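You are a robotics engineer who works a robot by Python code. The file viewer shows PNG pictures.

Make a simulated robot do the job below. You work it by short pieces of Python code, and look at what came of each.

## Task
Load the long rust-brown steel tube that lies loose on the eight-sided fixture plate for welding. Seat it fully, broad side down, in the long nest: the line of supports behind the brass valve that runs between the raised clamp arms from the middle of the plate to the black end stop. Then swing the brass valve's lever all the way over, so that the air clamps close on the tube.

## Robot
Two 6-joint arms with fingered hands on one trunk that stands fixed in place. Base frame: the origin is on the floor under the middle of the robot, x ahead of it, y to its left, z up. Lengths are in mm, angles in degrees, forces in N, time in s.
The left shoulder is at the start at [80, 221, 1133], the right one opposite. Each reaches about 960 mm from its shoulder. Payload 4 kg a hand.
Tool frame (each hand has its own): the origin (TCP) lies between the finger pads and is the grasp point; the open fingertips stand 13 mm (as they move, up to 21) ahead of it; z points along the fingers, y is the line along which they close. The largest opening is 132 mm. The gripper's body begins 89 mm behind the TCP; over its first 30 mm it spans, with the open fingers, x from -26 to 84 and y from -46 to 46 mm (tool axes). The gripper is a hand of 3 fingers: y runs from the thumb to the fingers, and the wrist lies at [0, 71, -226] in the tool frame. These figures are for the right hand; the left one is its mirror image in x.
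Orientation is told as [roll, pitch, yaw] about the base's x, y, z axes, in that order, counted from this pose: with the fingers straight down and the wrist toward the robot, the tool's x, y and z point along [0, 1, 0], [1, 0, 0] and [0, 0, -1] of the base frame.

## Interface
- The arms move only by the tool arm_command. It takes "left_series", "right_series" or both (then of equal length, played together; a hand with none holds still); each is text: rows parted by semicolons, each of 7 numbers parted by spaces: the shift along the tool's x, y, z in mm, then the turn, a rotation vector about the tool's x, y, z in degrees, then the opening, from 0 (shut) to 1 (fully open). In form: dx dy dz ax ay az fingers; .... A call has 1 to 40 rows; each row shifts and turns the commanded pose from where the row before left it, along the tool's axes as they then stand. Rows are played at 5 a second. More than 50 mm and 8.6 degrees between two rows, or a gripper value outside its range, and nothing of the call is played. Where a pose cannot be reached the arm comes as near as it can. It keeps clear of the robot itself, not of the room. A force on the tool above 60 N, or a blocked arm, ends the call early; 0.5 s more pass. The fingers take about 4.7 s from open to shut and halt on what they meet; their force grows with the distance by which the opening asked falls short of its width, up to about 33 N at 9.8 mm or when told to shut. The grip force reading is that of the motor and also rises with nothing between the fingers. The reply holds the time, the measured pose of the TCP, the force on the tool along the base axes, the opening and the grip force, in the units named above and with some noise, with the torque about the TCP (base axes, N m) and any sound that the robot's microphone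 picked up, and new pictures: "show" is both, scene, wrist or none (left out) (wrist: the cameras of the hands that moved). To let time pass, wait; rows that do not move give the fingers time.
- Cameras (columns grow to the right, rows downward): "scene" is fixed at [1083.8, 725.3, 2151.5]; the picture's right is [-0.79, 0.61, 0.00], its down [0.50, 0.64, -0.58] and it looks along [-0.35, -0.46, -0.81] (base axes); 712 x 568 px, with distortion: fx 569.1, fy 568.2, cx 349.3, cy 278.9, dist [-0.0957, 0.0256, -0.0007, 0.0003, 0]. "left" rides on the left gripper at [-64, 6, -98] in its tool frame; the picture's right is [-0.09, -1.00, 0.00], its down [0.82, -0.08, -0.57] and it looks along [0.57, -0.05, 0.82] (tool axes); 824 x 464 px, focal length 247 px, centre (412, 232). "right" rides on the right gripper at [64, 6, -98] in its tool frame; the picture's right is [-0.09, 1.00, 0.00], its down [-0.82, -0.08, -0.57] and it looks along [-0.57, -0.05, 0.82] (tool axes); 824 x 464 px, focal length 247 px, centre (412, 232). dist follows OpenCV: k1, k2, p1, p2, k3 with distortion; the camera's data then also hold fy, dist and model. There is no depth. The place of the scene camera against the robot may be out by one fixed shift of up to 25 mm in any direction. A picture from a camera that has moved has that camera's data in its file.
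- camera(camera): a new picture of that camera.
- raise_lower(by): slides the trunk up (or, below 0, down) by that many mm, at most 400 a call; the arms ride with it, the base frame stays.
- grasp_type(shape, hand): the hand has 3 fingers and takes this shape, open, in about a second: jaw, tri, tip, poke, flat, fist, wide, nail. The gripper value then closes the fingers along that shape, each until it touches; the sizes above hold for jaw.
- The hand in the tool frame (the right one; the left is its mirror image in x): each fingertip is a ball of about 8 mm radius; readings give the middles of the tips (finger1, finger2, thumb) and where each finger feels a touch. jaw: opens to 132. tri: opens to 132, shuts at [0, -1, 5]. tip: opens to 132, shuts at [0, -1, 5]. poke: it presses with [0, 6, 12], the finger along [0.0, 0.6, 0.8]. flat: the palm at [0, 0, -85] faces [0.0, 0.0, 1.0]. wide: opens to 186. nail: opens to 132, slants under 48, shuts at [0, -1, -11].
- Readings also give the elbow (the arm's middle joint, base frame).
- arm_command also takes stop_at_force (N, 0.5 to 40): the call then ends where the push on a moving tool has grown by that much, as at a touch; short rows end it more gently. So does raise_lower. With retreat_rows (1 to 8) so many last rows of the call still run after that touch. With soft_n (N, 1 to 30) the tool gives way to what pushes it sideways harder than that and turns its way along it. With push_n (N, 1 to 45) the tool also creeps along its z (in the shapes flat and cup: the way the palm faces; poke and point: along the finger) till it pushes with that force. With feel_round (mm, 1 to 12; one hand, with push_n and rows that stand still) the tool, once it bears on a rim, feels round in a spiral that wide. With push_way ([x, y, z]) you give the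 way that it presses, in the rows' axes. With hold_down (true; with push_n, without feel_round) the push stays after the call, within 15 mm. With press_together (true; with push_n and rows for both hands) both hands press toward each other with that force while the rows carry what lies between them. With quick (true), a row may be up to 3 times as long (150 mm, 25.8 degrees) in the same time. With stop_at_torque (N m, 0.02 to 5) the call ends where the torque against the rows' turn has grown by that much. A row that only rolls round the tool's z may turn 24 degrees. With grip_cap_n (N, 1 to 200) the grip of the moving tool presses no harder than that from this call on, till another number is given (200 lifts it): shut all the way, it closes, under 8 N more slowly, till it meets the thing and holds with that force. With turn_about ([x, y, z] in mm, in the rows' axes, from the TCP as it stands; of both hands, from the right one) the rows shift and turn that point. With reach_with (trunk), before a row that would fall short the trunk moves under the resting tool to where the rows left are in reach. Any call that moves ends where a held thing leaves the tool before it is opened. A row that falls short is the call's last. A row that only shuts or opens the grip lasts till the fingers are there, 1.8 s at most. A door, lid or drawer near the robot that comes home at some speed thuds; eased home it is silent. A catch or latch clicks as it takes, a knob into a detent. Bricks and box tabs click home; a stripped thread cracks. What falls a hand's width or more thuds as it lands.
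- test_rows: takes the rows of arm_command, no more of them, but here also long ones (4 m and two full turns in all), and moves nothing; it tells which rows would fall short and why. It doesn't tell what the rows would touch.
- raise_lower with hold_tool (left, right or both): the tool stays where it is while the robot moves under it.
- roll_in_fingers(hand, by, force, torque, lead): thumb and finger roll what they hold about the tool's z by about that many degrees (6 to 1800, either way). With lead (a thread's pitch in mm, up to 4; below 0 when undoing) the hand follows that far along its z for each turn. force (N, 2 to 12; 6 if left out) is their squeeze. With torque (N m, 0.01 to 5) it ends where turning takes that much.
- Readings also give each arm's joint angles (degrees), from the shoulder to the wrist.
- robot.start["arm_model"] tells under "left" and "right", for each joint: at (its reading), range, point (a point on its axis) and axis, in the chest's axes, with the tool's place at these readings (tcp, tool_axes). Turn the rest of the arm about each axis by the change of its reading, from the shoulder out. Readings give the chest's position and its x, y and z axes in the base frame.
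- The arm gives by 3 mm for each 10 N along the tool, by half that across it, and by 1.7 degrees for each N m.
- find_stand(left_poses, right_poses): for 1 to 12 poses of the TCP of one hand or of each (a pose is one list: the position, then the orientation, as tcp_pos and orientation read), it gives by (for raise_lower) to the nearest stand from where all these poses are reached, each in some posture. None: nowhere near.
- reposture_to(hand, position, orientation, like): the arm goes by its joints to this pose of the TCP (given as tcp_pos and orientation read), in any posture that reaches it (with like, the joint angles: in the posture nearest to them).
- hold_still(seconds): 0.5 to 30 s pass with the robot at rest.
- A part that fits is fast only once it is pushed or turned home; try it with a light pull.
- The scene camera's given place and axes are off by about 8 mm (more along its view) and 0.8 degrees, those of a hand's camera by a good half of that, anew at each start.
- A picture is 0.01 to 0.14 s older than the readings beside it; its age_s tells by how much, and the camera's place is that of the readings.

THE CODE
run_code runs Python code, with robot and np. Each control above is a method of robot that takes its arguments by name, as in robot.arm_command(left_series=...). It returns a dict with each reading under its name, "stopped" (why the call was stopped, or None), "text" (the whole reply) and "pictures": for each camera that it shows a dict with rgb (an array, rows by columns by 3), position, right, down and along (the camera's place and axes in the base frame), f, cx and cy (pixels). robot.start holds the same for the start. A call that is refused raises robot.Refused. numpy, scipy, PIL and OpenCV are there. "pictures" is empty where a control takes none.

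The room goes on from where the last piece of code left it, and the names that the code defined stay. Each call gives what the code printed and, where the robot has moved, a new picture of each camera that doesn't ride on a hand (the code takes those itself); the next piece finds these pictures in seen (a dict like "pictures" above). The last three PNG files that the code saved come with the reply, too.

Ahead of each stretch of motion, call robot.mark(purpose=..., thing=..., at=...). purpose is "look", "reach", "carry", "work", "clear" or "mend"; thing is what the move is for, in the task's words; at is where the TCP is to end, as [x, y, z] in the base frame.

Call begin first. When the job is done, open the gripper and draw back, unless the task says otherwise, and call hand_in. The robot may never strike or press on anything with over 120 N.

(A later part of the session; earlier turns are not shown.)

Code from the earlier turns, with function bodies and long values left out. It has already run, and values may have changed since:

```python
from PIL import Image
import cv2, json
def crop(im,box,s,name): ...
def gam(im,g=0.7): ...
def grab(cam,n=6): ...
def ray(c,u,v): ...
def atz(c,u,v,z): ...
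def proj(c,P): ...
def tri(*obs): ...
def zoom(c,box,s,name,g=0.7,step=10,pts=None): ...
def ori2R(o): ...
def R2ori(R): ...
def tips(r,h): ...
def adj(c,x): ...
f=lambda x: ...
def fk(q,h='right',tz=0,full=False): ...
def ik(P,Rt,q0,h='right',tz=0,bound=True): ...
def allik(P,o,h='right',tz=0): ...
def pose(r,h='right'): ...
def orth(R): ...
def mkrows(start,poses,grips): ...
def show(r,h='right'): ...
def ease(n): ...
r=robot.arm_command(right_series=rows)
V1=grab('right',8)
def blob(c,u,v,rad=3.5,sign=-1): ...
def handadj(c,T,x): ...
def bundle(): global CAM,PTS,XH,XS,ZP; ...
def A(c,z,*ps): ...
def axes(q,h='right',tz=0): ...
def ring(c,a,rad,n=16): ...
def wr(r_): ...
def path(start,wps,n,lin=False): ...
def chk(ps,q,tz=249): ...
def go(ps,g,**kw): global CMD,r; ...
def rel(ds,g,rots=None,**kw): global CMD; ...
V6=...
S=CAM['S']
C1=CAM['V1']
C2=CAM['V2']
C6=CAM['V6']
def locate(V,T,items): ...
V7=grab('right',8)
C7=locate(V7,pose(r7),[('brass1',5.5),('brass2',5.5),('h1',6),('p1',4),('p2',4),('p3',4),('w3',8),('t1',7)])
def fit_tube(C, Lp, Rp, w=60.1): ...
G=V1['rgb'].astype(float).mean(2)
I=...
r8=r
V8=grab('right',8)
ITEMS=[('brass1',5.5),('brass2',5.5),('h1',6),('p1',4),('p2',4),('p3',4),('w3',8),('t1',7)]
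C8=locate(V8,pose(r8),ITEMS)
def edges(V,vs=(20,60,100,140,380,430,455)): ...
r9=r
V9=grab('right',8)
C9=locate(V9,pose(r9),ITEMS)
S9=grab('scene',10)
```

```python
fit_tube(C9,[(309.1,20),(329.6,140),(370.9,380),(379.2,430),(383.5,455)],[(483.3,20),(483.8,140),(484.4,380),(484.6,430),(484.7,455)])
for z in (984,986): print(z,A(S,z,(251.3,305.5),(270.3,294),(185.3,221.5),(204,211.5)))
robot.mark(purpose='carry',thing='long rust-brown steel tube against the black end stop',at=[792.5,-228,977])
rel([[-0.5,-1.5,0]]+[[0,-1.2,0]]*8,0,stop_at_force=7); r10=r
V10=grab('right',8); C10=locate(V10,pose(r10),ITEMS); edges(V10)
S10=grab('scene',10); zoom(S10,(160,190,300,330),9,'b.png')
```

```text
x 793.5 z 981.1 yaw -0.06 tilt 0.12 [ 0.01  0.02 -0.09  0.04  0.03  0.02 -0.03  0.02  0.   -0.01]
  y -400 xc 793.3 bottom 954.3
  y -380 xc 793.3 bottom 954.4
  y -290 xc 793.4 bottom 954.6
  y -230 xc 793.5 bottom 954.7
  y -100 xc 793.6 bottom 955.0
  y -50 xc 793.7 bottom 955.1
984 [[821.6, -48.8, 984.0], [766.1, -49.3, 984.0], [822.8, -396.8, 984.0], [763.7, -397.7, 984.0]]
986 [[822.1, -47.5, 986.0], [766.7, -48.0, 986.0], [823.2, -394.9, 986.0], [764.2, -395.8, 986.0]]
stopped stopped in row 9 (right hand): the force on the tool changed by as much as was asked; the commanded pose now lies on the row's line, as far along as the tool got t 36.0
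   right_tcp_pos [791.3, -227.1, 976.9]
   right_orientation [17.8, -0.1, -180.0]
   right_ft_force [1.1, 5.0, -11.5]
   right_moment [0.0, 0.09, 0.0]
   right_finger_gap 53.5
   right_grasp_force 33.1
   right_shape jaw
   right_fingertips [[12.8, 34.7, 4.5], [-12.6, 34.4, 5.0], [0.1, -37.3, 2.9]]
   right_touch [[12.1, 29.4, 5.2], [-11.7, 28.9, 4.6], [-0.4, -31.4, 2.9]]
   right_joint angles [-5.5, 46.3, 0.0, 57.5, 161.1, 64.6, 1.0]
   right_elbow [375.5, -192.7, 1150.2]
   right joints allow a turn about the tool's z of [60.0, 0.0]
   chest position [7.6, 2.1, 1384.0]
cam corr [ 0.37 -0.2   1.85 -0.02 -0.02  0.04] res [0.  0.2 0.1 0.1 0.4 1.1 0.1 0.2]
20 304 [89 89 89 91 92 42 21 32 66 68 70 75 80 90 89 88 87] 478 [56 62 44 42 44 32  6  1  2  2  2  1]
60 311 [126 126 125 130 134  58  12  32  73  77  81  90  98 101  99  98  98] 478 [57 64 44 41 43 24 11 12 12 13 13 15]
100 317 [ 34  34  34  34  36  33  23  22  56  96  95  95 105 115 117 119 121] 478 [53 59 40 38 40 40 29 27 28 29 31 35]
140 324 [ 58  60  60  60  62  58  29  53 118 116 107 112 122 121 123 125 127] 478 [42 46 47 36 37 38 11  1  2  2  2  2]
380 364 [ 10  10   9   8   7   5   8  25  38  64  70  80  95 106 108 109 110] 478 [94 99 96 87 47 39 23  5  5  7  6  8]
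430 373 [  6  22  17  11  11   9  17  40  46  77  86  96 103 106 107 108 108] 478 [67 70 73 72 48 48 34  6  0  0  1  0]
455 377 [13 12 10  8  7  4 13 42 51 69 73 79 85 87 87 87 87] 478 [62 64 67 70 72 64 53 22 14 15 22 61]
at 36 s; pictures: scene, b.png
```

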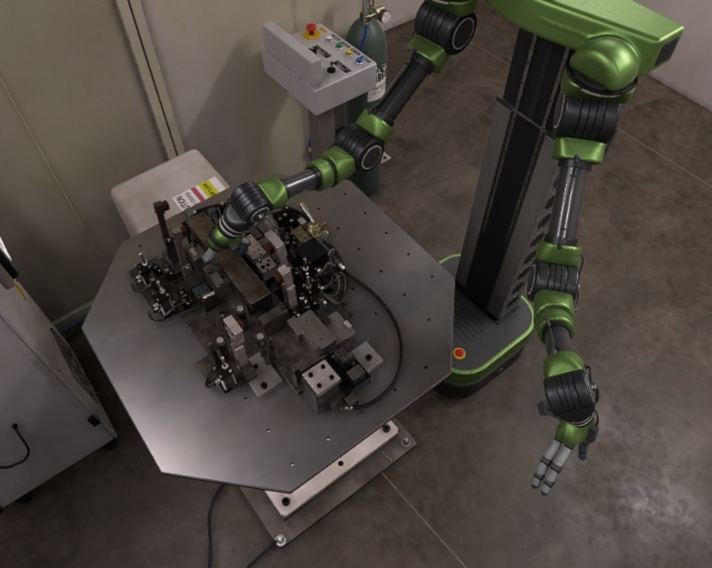

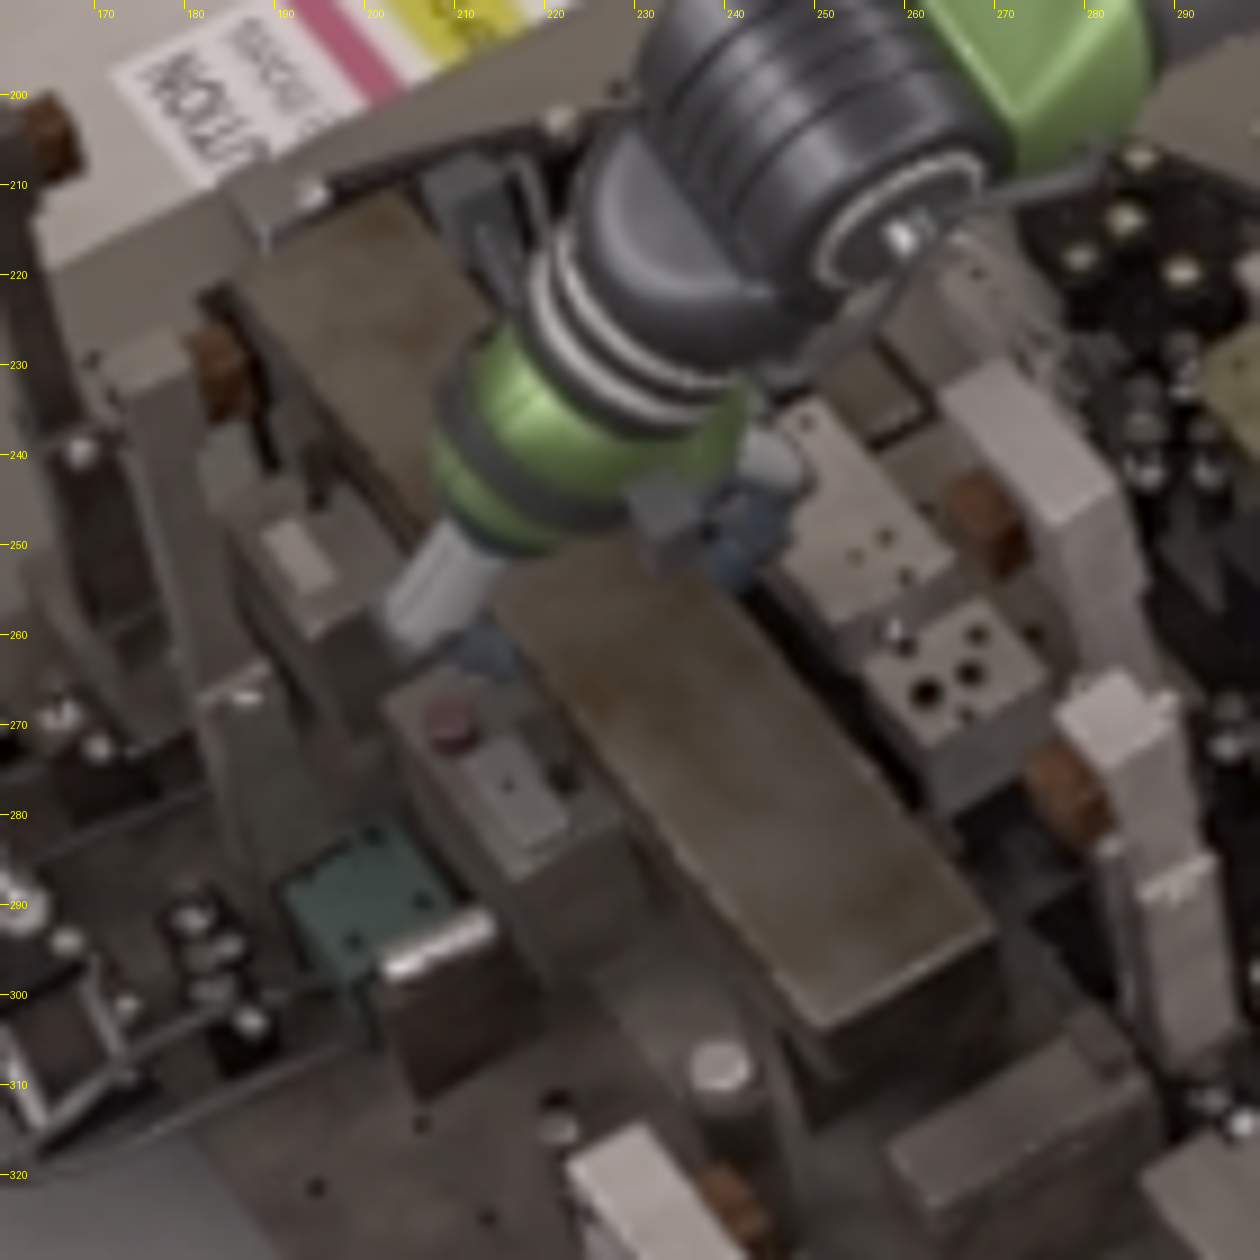

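```python
robot.mark(purpose='clear',thing='long rust-brown steel tube',at=[725,-285,1068])
rel([[0,0,-2],[0,0,0],[0,0,0]],[0,0.56,0.56]); print(tips(r,'right'))
assert r['stopped'] is None and r['right_finger_gap']>68
CMD=pose(r)
ps=path(CMD,[(CMD[0]+[0,0,32],[18,0,180]),([768,-243,1045],[21,0,180]),([725,-285,1068],[26,0,180])],11)
t=robot.test_rows(right_series=mkrows(CMD,ps,0.56)); print(t['text'])
assert 'every row is in reach' in t['text']
go(ps,0.56); r11=r
V11=grab('right',8); zoom(V11,(0,0,824,464),2,'a.png',step=50,g=0.7)
S11=grab('scene',10); zoom(S11,(160,190,300,330),9,'b.png')
```

```text
stopped None t 37.9
   right_tcp_pos [791.3, -229.1, 974.7]
   right_orientation [18.0, 0.2, 180.0]
   right_ft_force [-0.6, 0.6, 1.9]
   right_mean force [0.14, -0.56, 0.58]
   right_moment [-0.01, -0.08, -0.03]
   right_finger_gap 73.1
   right_grasp_force 0.0
   right_shape jaw
   right_fingertips [[11.9, 44.5, 5.6], [-11.7, 45.2, 4.8], [-0.1, -45.4, 3.8]]
   right_touch [None, None, [-4.2, -50.5, 12.9]]
   right_joint angles [-5.4, 46.4, 0.0, 56.5, 160.7, 63.6, 1.3]
   right_elbow [375.3, -192.0, 1148.8]
   right joints allow a turn about the tool's z of [60.0, 0.0]
   chest position [3.6, 1.1, 1384.1]
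[[ 746.80602585 -242.14806771  972.8960618 ]
 [ 746.12883089 -219.45592033  966.36170228]
 [ 836.71244654 -230.17915893  971.21358132]]
every row is in reach
right fingertips at the last pose, as now bent (base frame): [[681.0, -297.0, 1069.0], [681.0, -276.0, 1058.0], [772.0, -286.0, 1064.0]]
stopped None t 40.6
   right_tcp_pos [725.2, -284.1, 1066.6]
   right_orientation [25.9, -0.2, 179.8]
   right_ft_force [-0.4, 0.5, 1.4]
   right_moment [0.03, -0.01, 0.03]
   right_finger_gap 75.0
   right_grasp_force 0.1
   right_shape jaw
   right_fingertips [[11.9, 44.5, 5.6], [-11.7, 45.2, 4.8], [0.6, -45.9, 4.0]]
   right_joint angles [-3.4, 39.1, 0.0, 84.4, 157.9, 82.1, -11.3]
   right_elbow [343.0, -205.1, 1115.0]
   right joints allow a turn about the tool's z of [110.0, 0.0]
   chest position [3.4, 1.0, 1384.0]
at 41 s; pictures: scene, a.png, b.png
```

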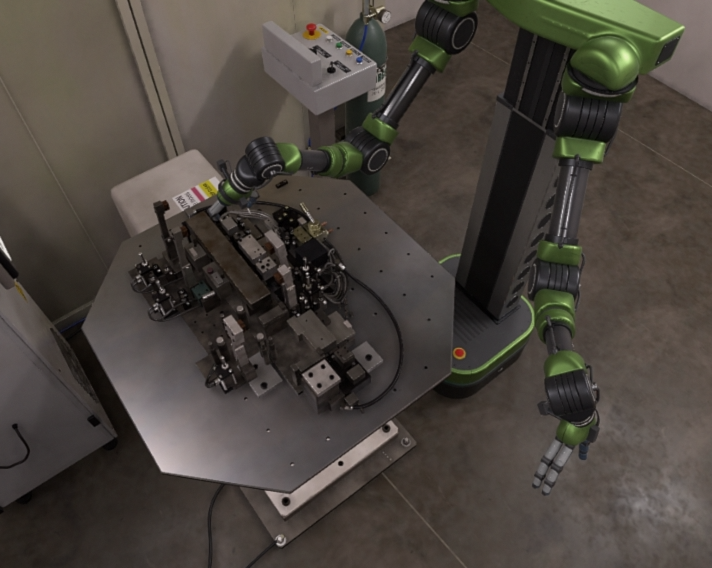

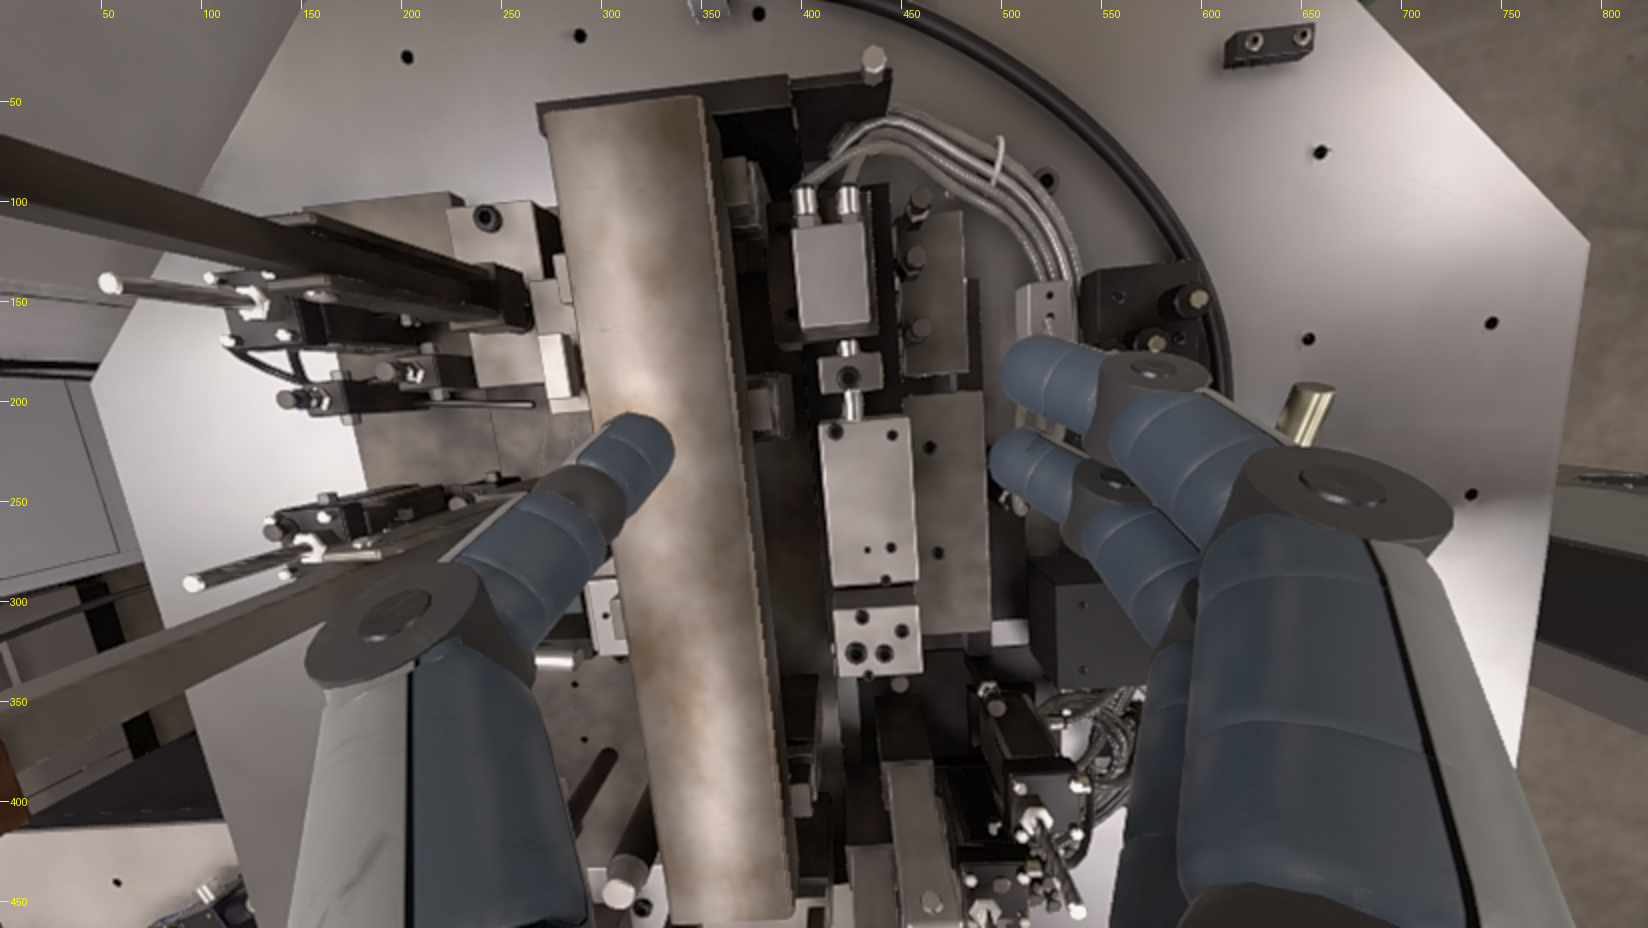

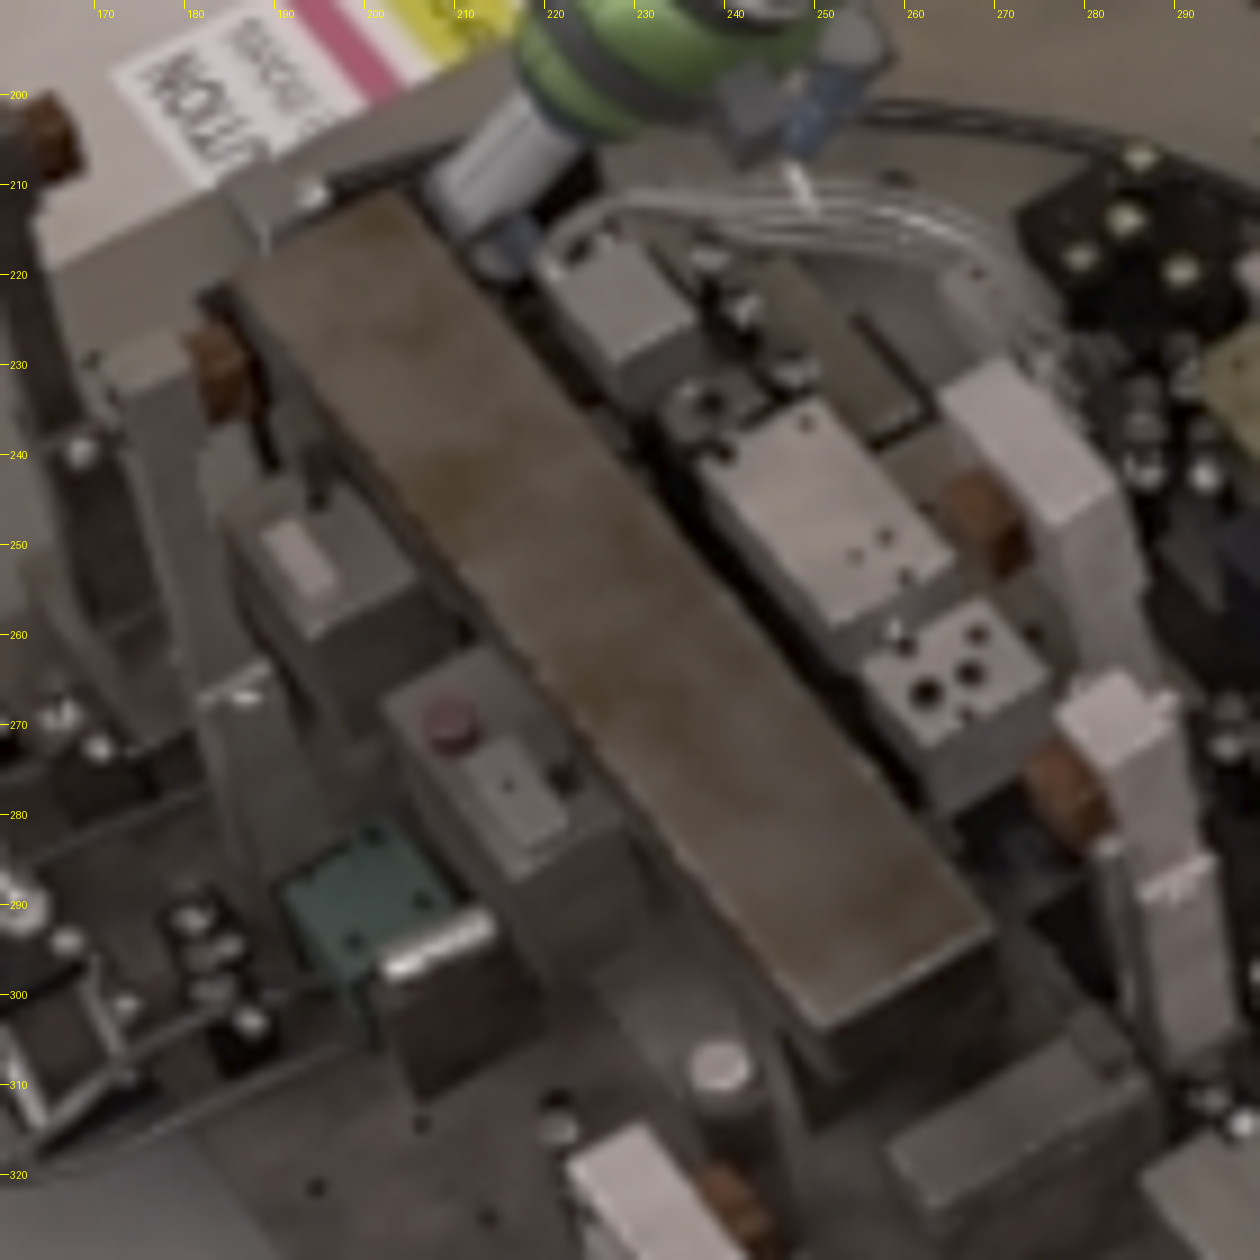

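```python
C11=locate(V11,pose(r11),[('h0',5),('h4',5),('w1',4),('w2',3),('p1',3),('p2',3),('w3',4),('g1',5),('b2',6),('b3',5)])
print('corners',tri((C11,273,56),(S,184.7,220.5)),tri((C11,349,47.5),(S,203.5,210.5)),tri((C11,336.5,461.5),(S,250.7,304)),tri((C11,395,458.5),(S,269.7,292.7)))
print(A(C11,983.5,(273,56),(349,47.5),(336.5,461.5),(395,458.5)))
print('endstop',tri((C11,396.3,53.5),(C1,361.5,102.3)),tri((C11,270.5,67.5),(C1,289,110.5)))
print('lever tip',tri((C11,656.5,193),(C1,524.3,184.3),(S,301.3,203)))
print('hub',tri((C2,228.3,83),(C1,520,230.3),(C6,797,180)),'grip start',tri((C2,207,20.7),(C1,521.3,207.5)))
print(A(C11,957,(646,193),(667,194)))
zoom(V11,(255,25,415,135),9,'a.png',g=0.5)
```

```text
cam corr [-0.05 -0.04  0.41  0.12 -0.05  0.02] res [0.1 0.2 0.2 0.2 0.1 0.1 0.1 0.1 0.2 0.2]
corners (array([ 821.4, -405.6,  979.4]), [0.1, 0.1]) (array([ 763.1, -402.7,  983.7]), [0.4, 0.4]) (array([820.1, -53.7, 983.5]), [0.3, 0.3]) (array([764.6, -54.1, 982.9]), [0.3, 0.3])
[[819.4, -403.5, 983.5], [763.4, -403.2, 983.5], [819.9, -53.6, 983.5], [764.1, -54.7, 983.5]]
endstop (array([ 730.9, -402.6,  971.3]), [0.5, 0.5]) (array([ 831.6, -404.6,  966.9]), [0.3, 0.3])
lever tip (array([ 519.6, -279.3,  956.4]), [0.6, 0.8, 1.4])
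hub (array([ 522.3, -214.6,  936.7]), [0.7, 0.7, 1.0]) grip start (array([ 521.8, -248.5,  947. ]), [0.9, 0.9])
[[529.6, -280.0, 957.0], [512.3, -277.7, 957.0]]
at 41 s; pictures: a.png
```

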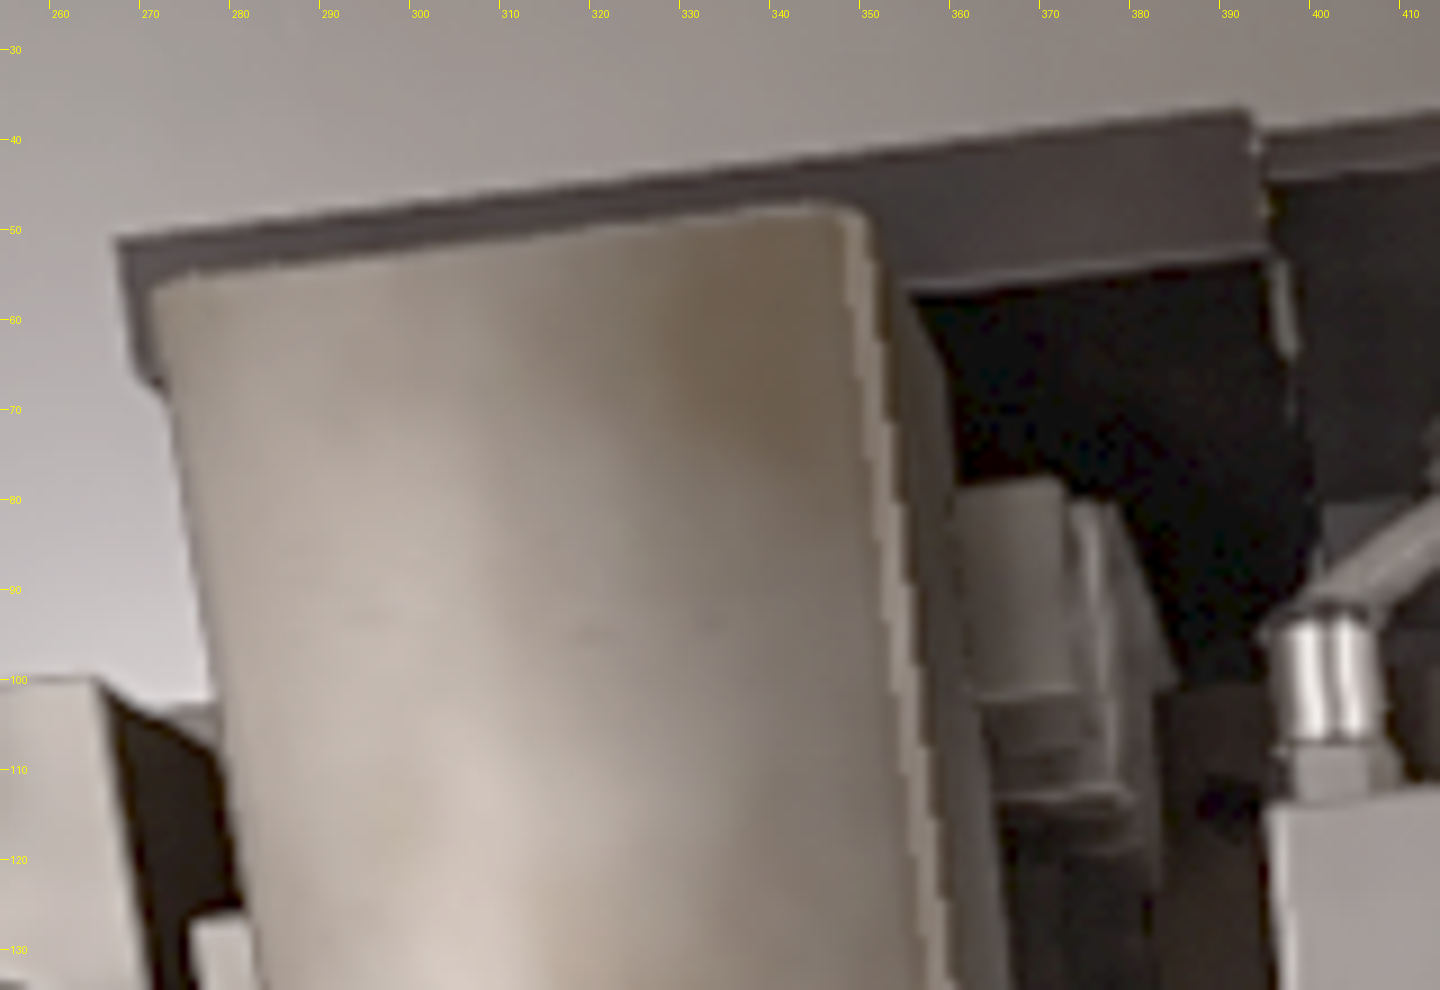

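```python
HUB=np.array([522.2,-213.8]); OV=[20,0,180]
robot.mark(purpose='reach',thing="brass valve's lever",at=[497,-264,954])
ps=path(CMD,[([590,-276,1045],[23,0,180]),([503,-265,1005],OV),([497,-264,954],OV)],15)
chk(ps[2::3],r['right_joint angles'])
t=robot.test_rows(right_series=mkrows(CMD,ps,0.56)); print(t['text'])
assert 'every row is in reach' in t['text']
go(ps,0.56); r12=r; print(tips(r,'right'))
V12=grab('right',6); zoom(V12,(0,0,824,464),2,'a.png',step=50,g=0.9)
```

```text
[ 681. -283. 1064.] [ 25.   0. 180.] [ -4.  33.   0.  94. 159.  86. -12.] 0.0
[ 618. -278. 1052.] [ 24.   0. 180.] [ -4.  24.   0. 108. 159.  91. -13.] 0.0
[ 547. -271. 1033.] [ 22.   0. 180.] [ -5.  14.   0. 121. 160.  94. -12.] 0.0
[ 502. -265. 1001.] [ 20.   0. 180.] [ -5.   5.   0. 126. 161.  91.  -9.] 0.0
[ 497. -264.  954.] [ 20.   0. 180.] [ -6.   1.   0. 123. 161.  83.  -6.] 0.0
every row is in reach
right fingertips at the last pose, as now bent (base frame): [[453.0, -276.0, 954.0], [453.0, -254.0, 945.0], [544.0, -265.0, 949.0]]
stopped None t 45.1
   right_tcp_pos [496.9, -264.4, 953.5]
   right_orientation [19.9, -0.1, 180.0]
   right_ft_force [0.3, 0.8, -0.2]
   right_moment [0.0, 0.05, 0.03]
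   right_finger_gap 75.0
   right_grasp_force 0.1
   right_shape jaw
   right_fingertips [[11.9, 44.5, 5.6], [-11.7, 45.2, 4.8], [0.6, -45.9, 4.0]]
   right_joint angles [-5.4, 0.3, 0.0, 123.4, 161.1, 83.4, -6.6]
   right_elbow [118.6, -219.3, 1008.6]
   right joints allow a turn about the tool's z of [90.0, 0.0]
   chest position [3.2, 1.1, 1383.4]
[[ 452.39794703 -277.49555419  952.3625721 ]
 [ 451.68524084 -255.03245076  945.08307803]
 [ 542.79372209 -266.32569108  949.86297007]]
at 45 s; pictures: scene, a.png
```

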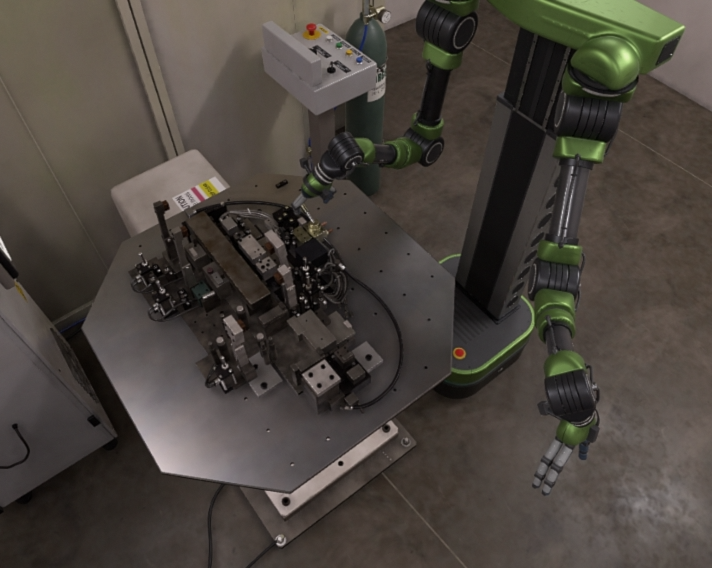

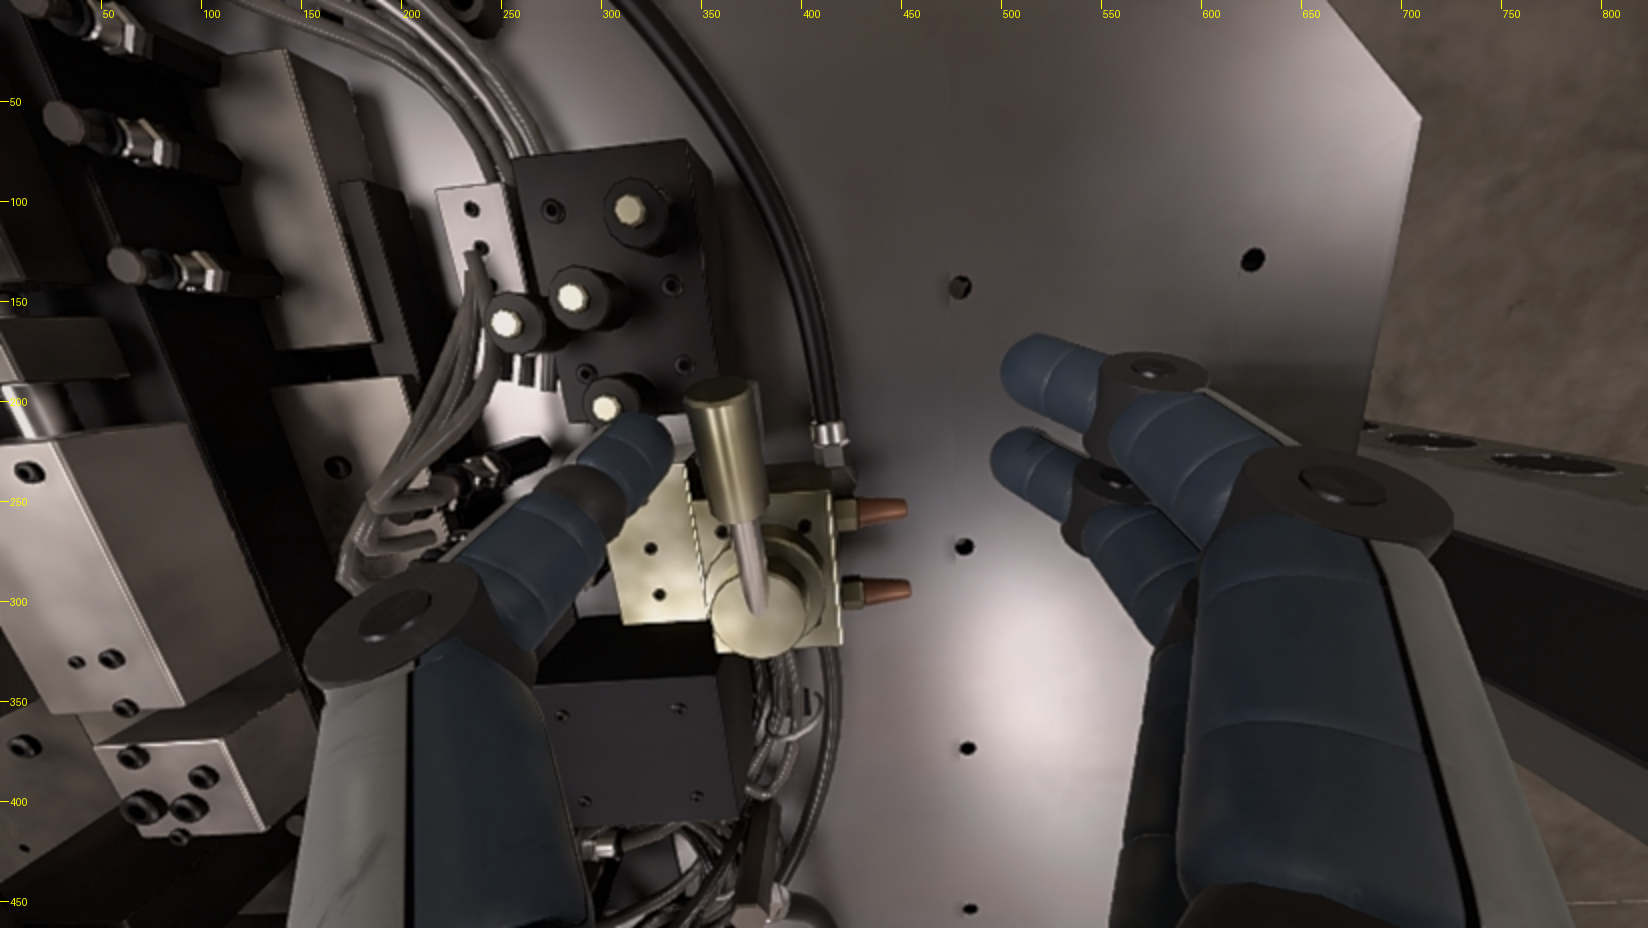

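```python
def thumb_ang(): 
    t=tips(r,'right')[2]; d=t[:2]-HUB; a=np.degrees(np.arctan2(d[1],d[0])); return (a-360 if a>0 else a),np.linalg.norm(d),t[2]
def arc(a1,step=5,rad=54,z=950,**kw):
    a0,r0,z0=thumb_ang(); n=max(1,int(round(abs(a1-a0)/step))); aa=np.linspace(a0,a1,n+1); w=np.minimum(1,np.arange(n+1)/min(3,n))
    rr=r0+(rad-r0)*w; P=np.c_[rr*np.cos(np.radians(aa)),rr*np.sin(np.radians(aa)),z0+(z-z0)*w]
    rel(np.diff(P,axis=0),0.56,**kw); print(thumb_ang()); print([l for l in r['text'].split('\n') if not l.startswith(('left','right','chest','trunk'))])
robot.mark(purpose='work',thing="brass valve's lever",at=[424,-226,954])
arc(-100,step=4,stop_at_force=12); r13=r
V13=grab('right',4); zoom(V13,(0,0,824,464),2,'a.png',step=50,g=0.9)
```

```text
stopped stopped in row 8 (right hand): the force on the tool changed by as much as was asked; the commanded pose now lies on the row's line, as far along as the tool got t 47.2
   right_tcp_pos [482.5, -265.0, 953.7]
   right_orientation [19.9, 0.0, -179.9]
   right_ft_force [14.6, 0.3, -3.1]
   right_moment [0.0, 0.08, 0.01]
   right_finger_gap 77.5
   right_grasp_force 0.0
   right_shape jaw
   right_fingertips [[11.9, 44.5, 5.6], [-11.7, 45.2, 4.8], [0.3, -50.9, 4.2]]
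   right_touch [None, None, [-0.1, -44.9, 1.5]]
   right_joint angles [-5.6, -2.1, 0.0, 126.2, 161.1, 83.7, -6.6]
   right_elbow [104.1, -217.2, 1006.0]
   right joints allow a turn about the tool's z of [90.0, 0.0]
   chest position [5.2, 1.8, 1383.6]
(np.float64(-78.02587613712741), np.float64(53.99775637241307), np.float64(949.8529037316202))
['time_s: 47.2', "stopped in row 8 (right hand): the force on the tool changed by as much as was asked; the commanded pose now lies on the row's line, as far along as the tool got"]
at 47 s; pictures: scene, a.png
```

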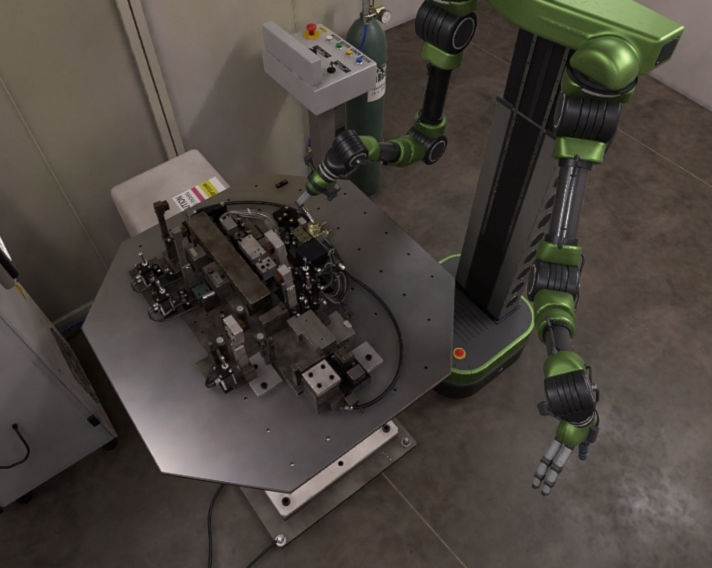

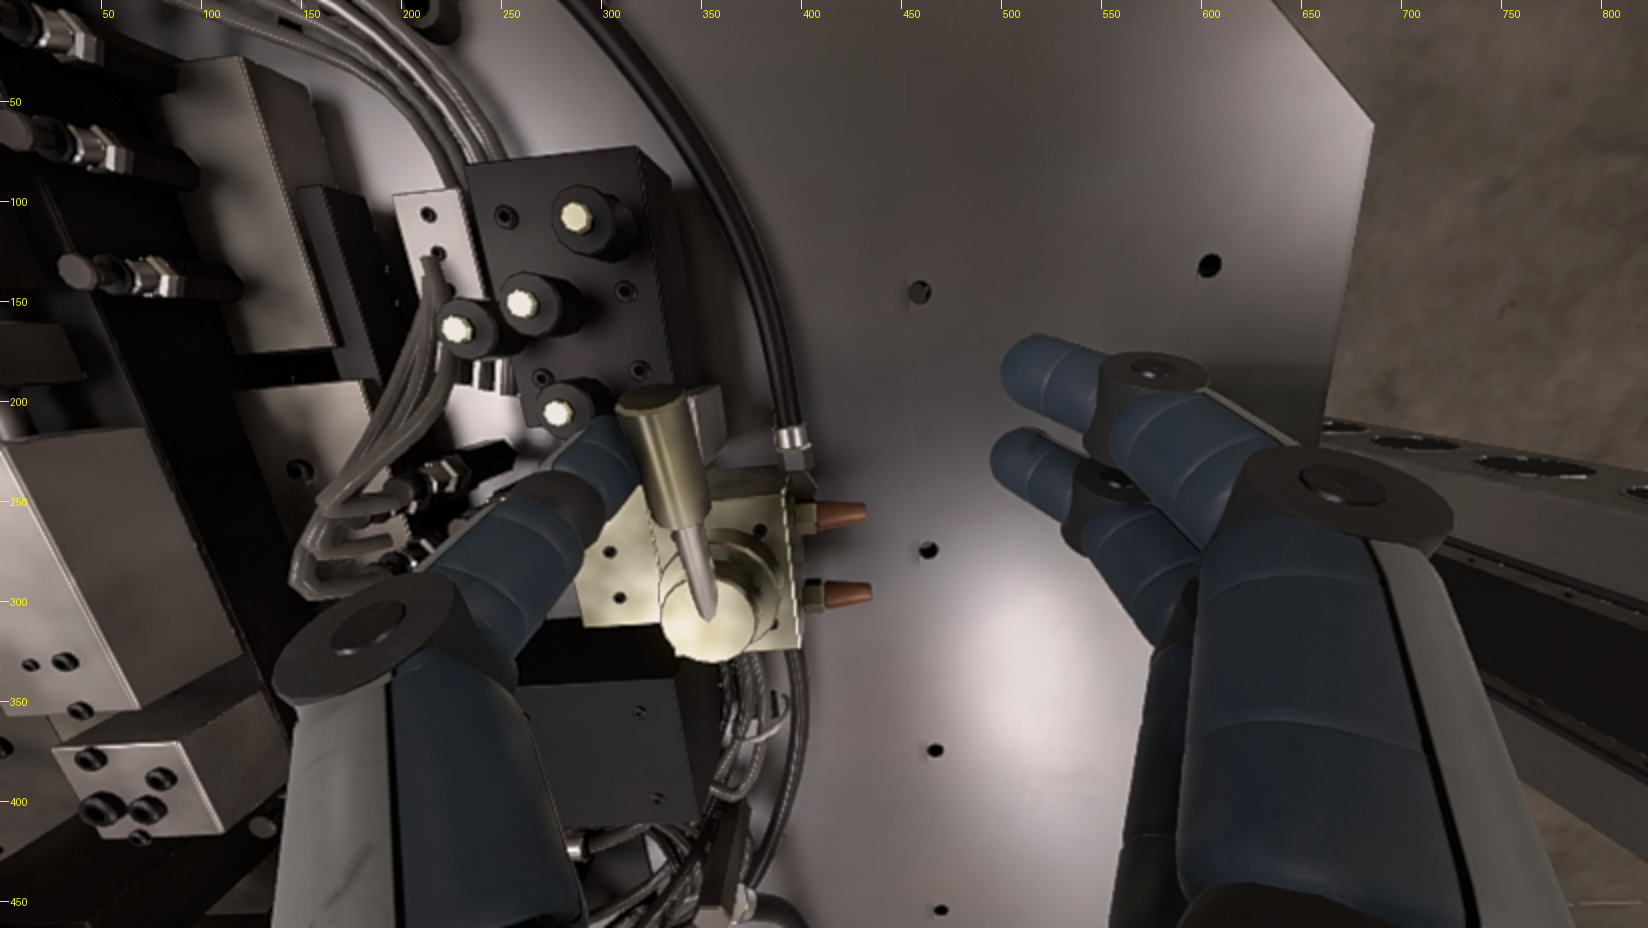

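```python
IT=[('h0',8),('hg',7),('h1',6),('h2',5),('brass1',5),('brass2',5)]
C12=locate(V12,pose(r12),IT);C13=locate(V13,pose(r13),IT)
def ortho(C,z,box=(470,570,-300,-180),s=7):
    xs=np.arange(box[1],box[0],-1/s);ys=np.arange(box[2],box[3],1/s);X,Y=np.meshgrid(xs,ys)
    P=np.stack([X,Y,np.full_like(X,z) if np.isscalar(z) else z(X,Y)],-1)-C['position']
    d=P@C['along'];u=C['cx']+C['f']*(P@C['right'])/d;v=C['cy']+C['f']*(P@C['down'])/d
    return cv2.remap(C['rgb'],u.astype('f4'),v.astype('f4'),cv2.INTER_CUBIC)
Image.fromarray(np.hstack([ortho(C,952) for C in (C12,C13)])).save('a.png')
print(A(C12,957,(358,194)),A(C13,957,(324,199)),A(C12,938,(379.5,306)),A(C13,938,(353.5,309)))
zoom(V12,(320,170,440,340),8,'b.png',g=1)
```

```text
cam corr [ 0.66 -0.38 -0.42  0.06 -0.05  0.  ] res [0.3 1.3 0.3 0.1 0.1 0.1]
cam corr [ 0.44 -1.31  0.4   0.02 -0.05  0.03] res [0.4 1.4 0.5 0.2 0.2 0.2]
[[520.5, -279.2, 957.0]] [[520.8, -278.6, 957.0]] [[522.2, -214.7, 938.0]] [[522.6, -214.2, 938.0]]
at 47 s; pictures: a.png, b.png
```

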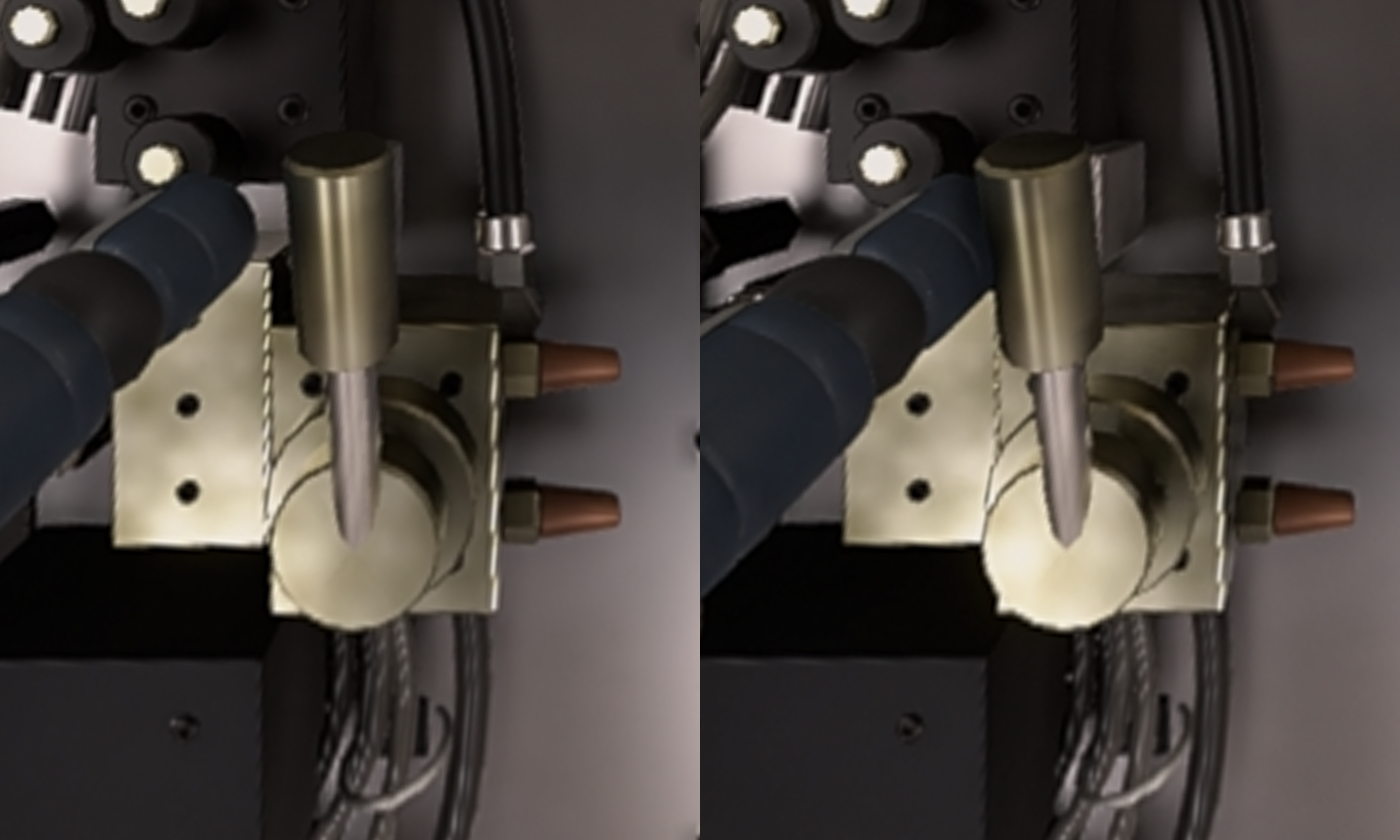

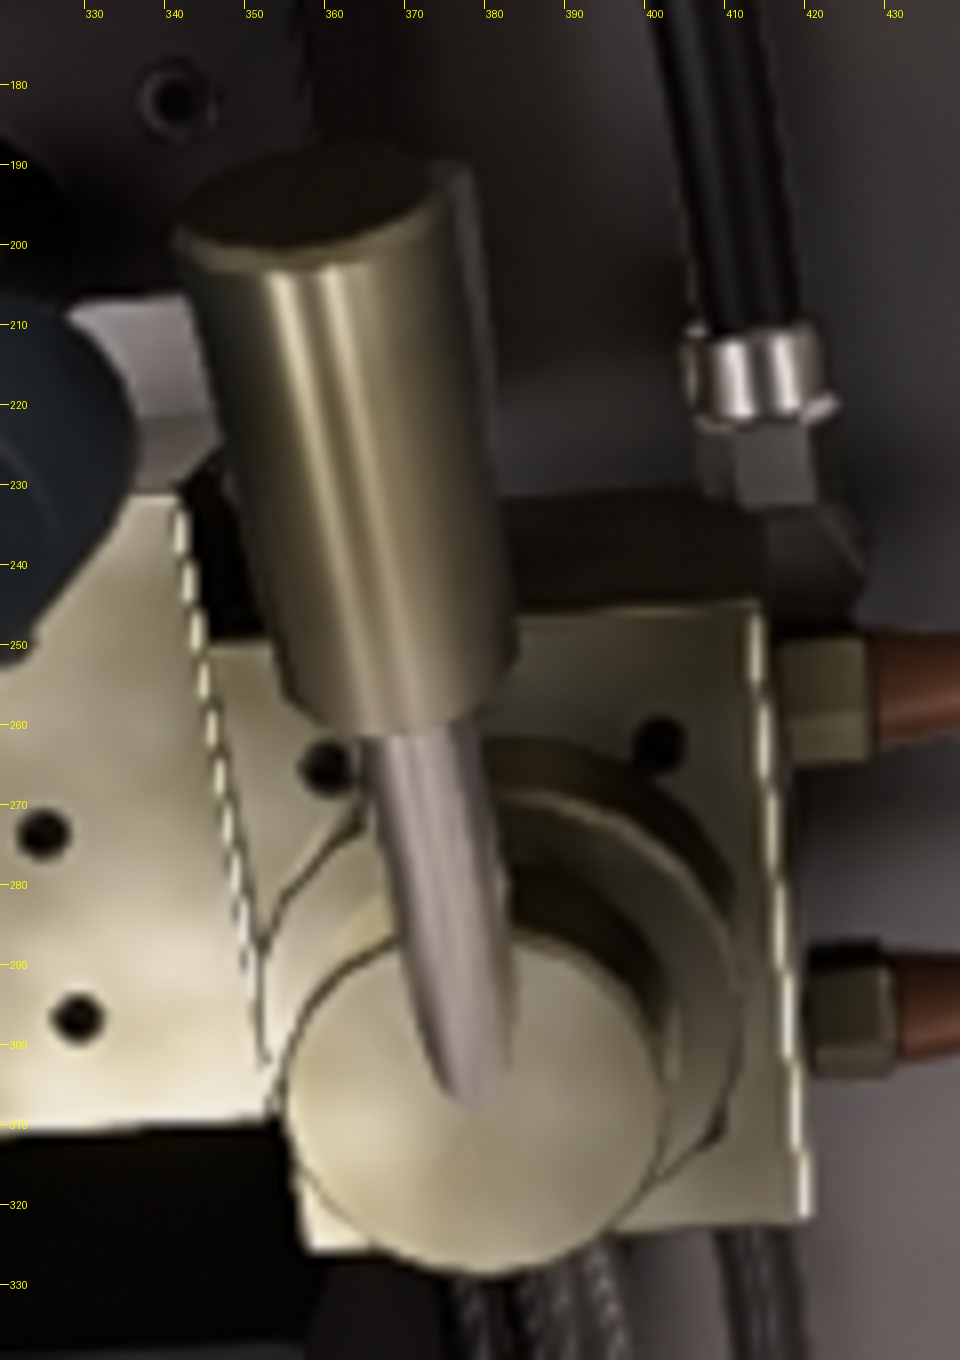

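```python
print(tri((C6,628,174),(C12,174,287),(C2,75,68)),tri((C6,643,152),(C12,177,268),(C2,80,50)),tri((C6,660,133),(C12,188,250),(C2,86,35)))
print(tri((C6,651,38),(C12,237,128),(C11,524.5,160)))
zoom(V12,(100,80,360,360),5,'a.png',step=20)
zoom(V6,(580,0,760,220),5,'b.png',step=20)
q=r['right_joint angles']
for a in (-110,-90,-60,-30,0,30,60,75):
    P=np.r_[HUB+54*np.array([np.cos(np.radians(a)),np.sin(np.radians(a))]),950]-[-45.2,9.4,-8.4]
    q,e=ik(P,ori2R(OV),q,tz=249,bound=False);print(a,P.round(0),q.round(0))
```

```text
(array([ 639.4, -232.2,  936.8]), [2.9, 1.6, 1.7]) (array([ 631.9, -244.8,  937. ]), [1.2, 0.6, 0.8]) (array([ 623.1, -254.9,  936.8]), [0.2, 0.2, 0.3])
(array([ 606.7, -322.2,  896.8]), [1.5, 1.0, 0.7])
-110 [ 549. -274.  958.] [ -4.   8.   0. 115. 162.  82.  -8.]
-90 [ 567. -277.  958.] [ -3.  11.   0. 111. 163.  81.  -8.]
-60 [ 594. -270.  958.] [ -4.  14.   0. 106. 162.  80.  -7.]
-30 [ 614. -250.  958.] [ -6.  17.   0. 102. 161.  79.  -5.]
0 [ 621. -223.  958.] [ -9.  19.   0.  99. 159.  80.  -2.]
30 [ 614. -196.  958.] [-12.  19.   0. 100. 156.  81.   1.]
60 [ 594. -176.  958.] [-15.  17.   0. 103. 155.  83.   3.]
75 [ 581. -171.  958.] [-16.  15.   0. 105. 154.  84.   3.]
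at 47 s; pictures: a.png, b.png
```

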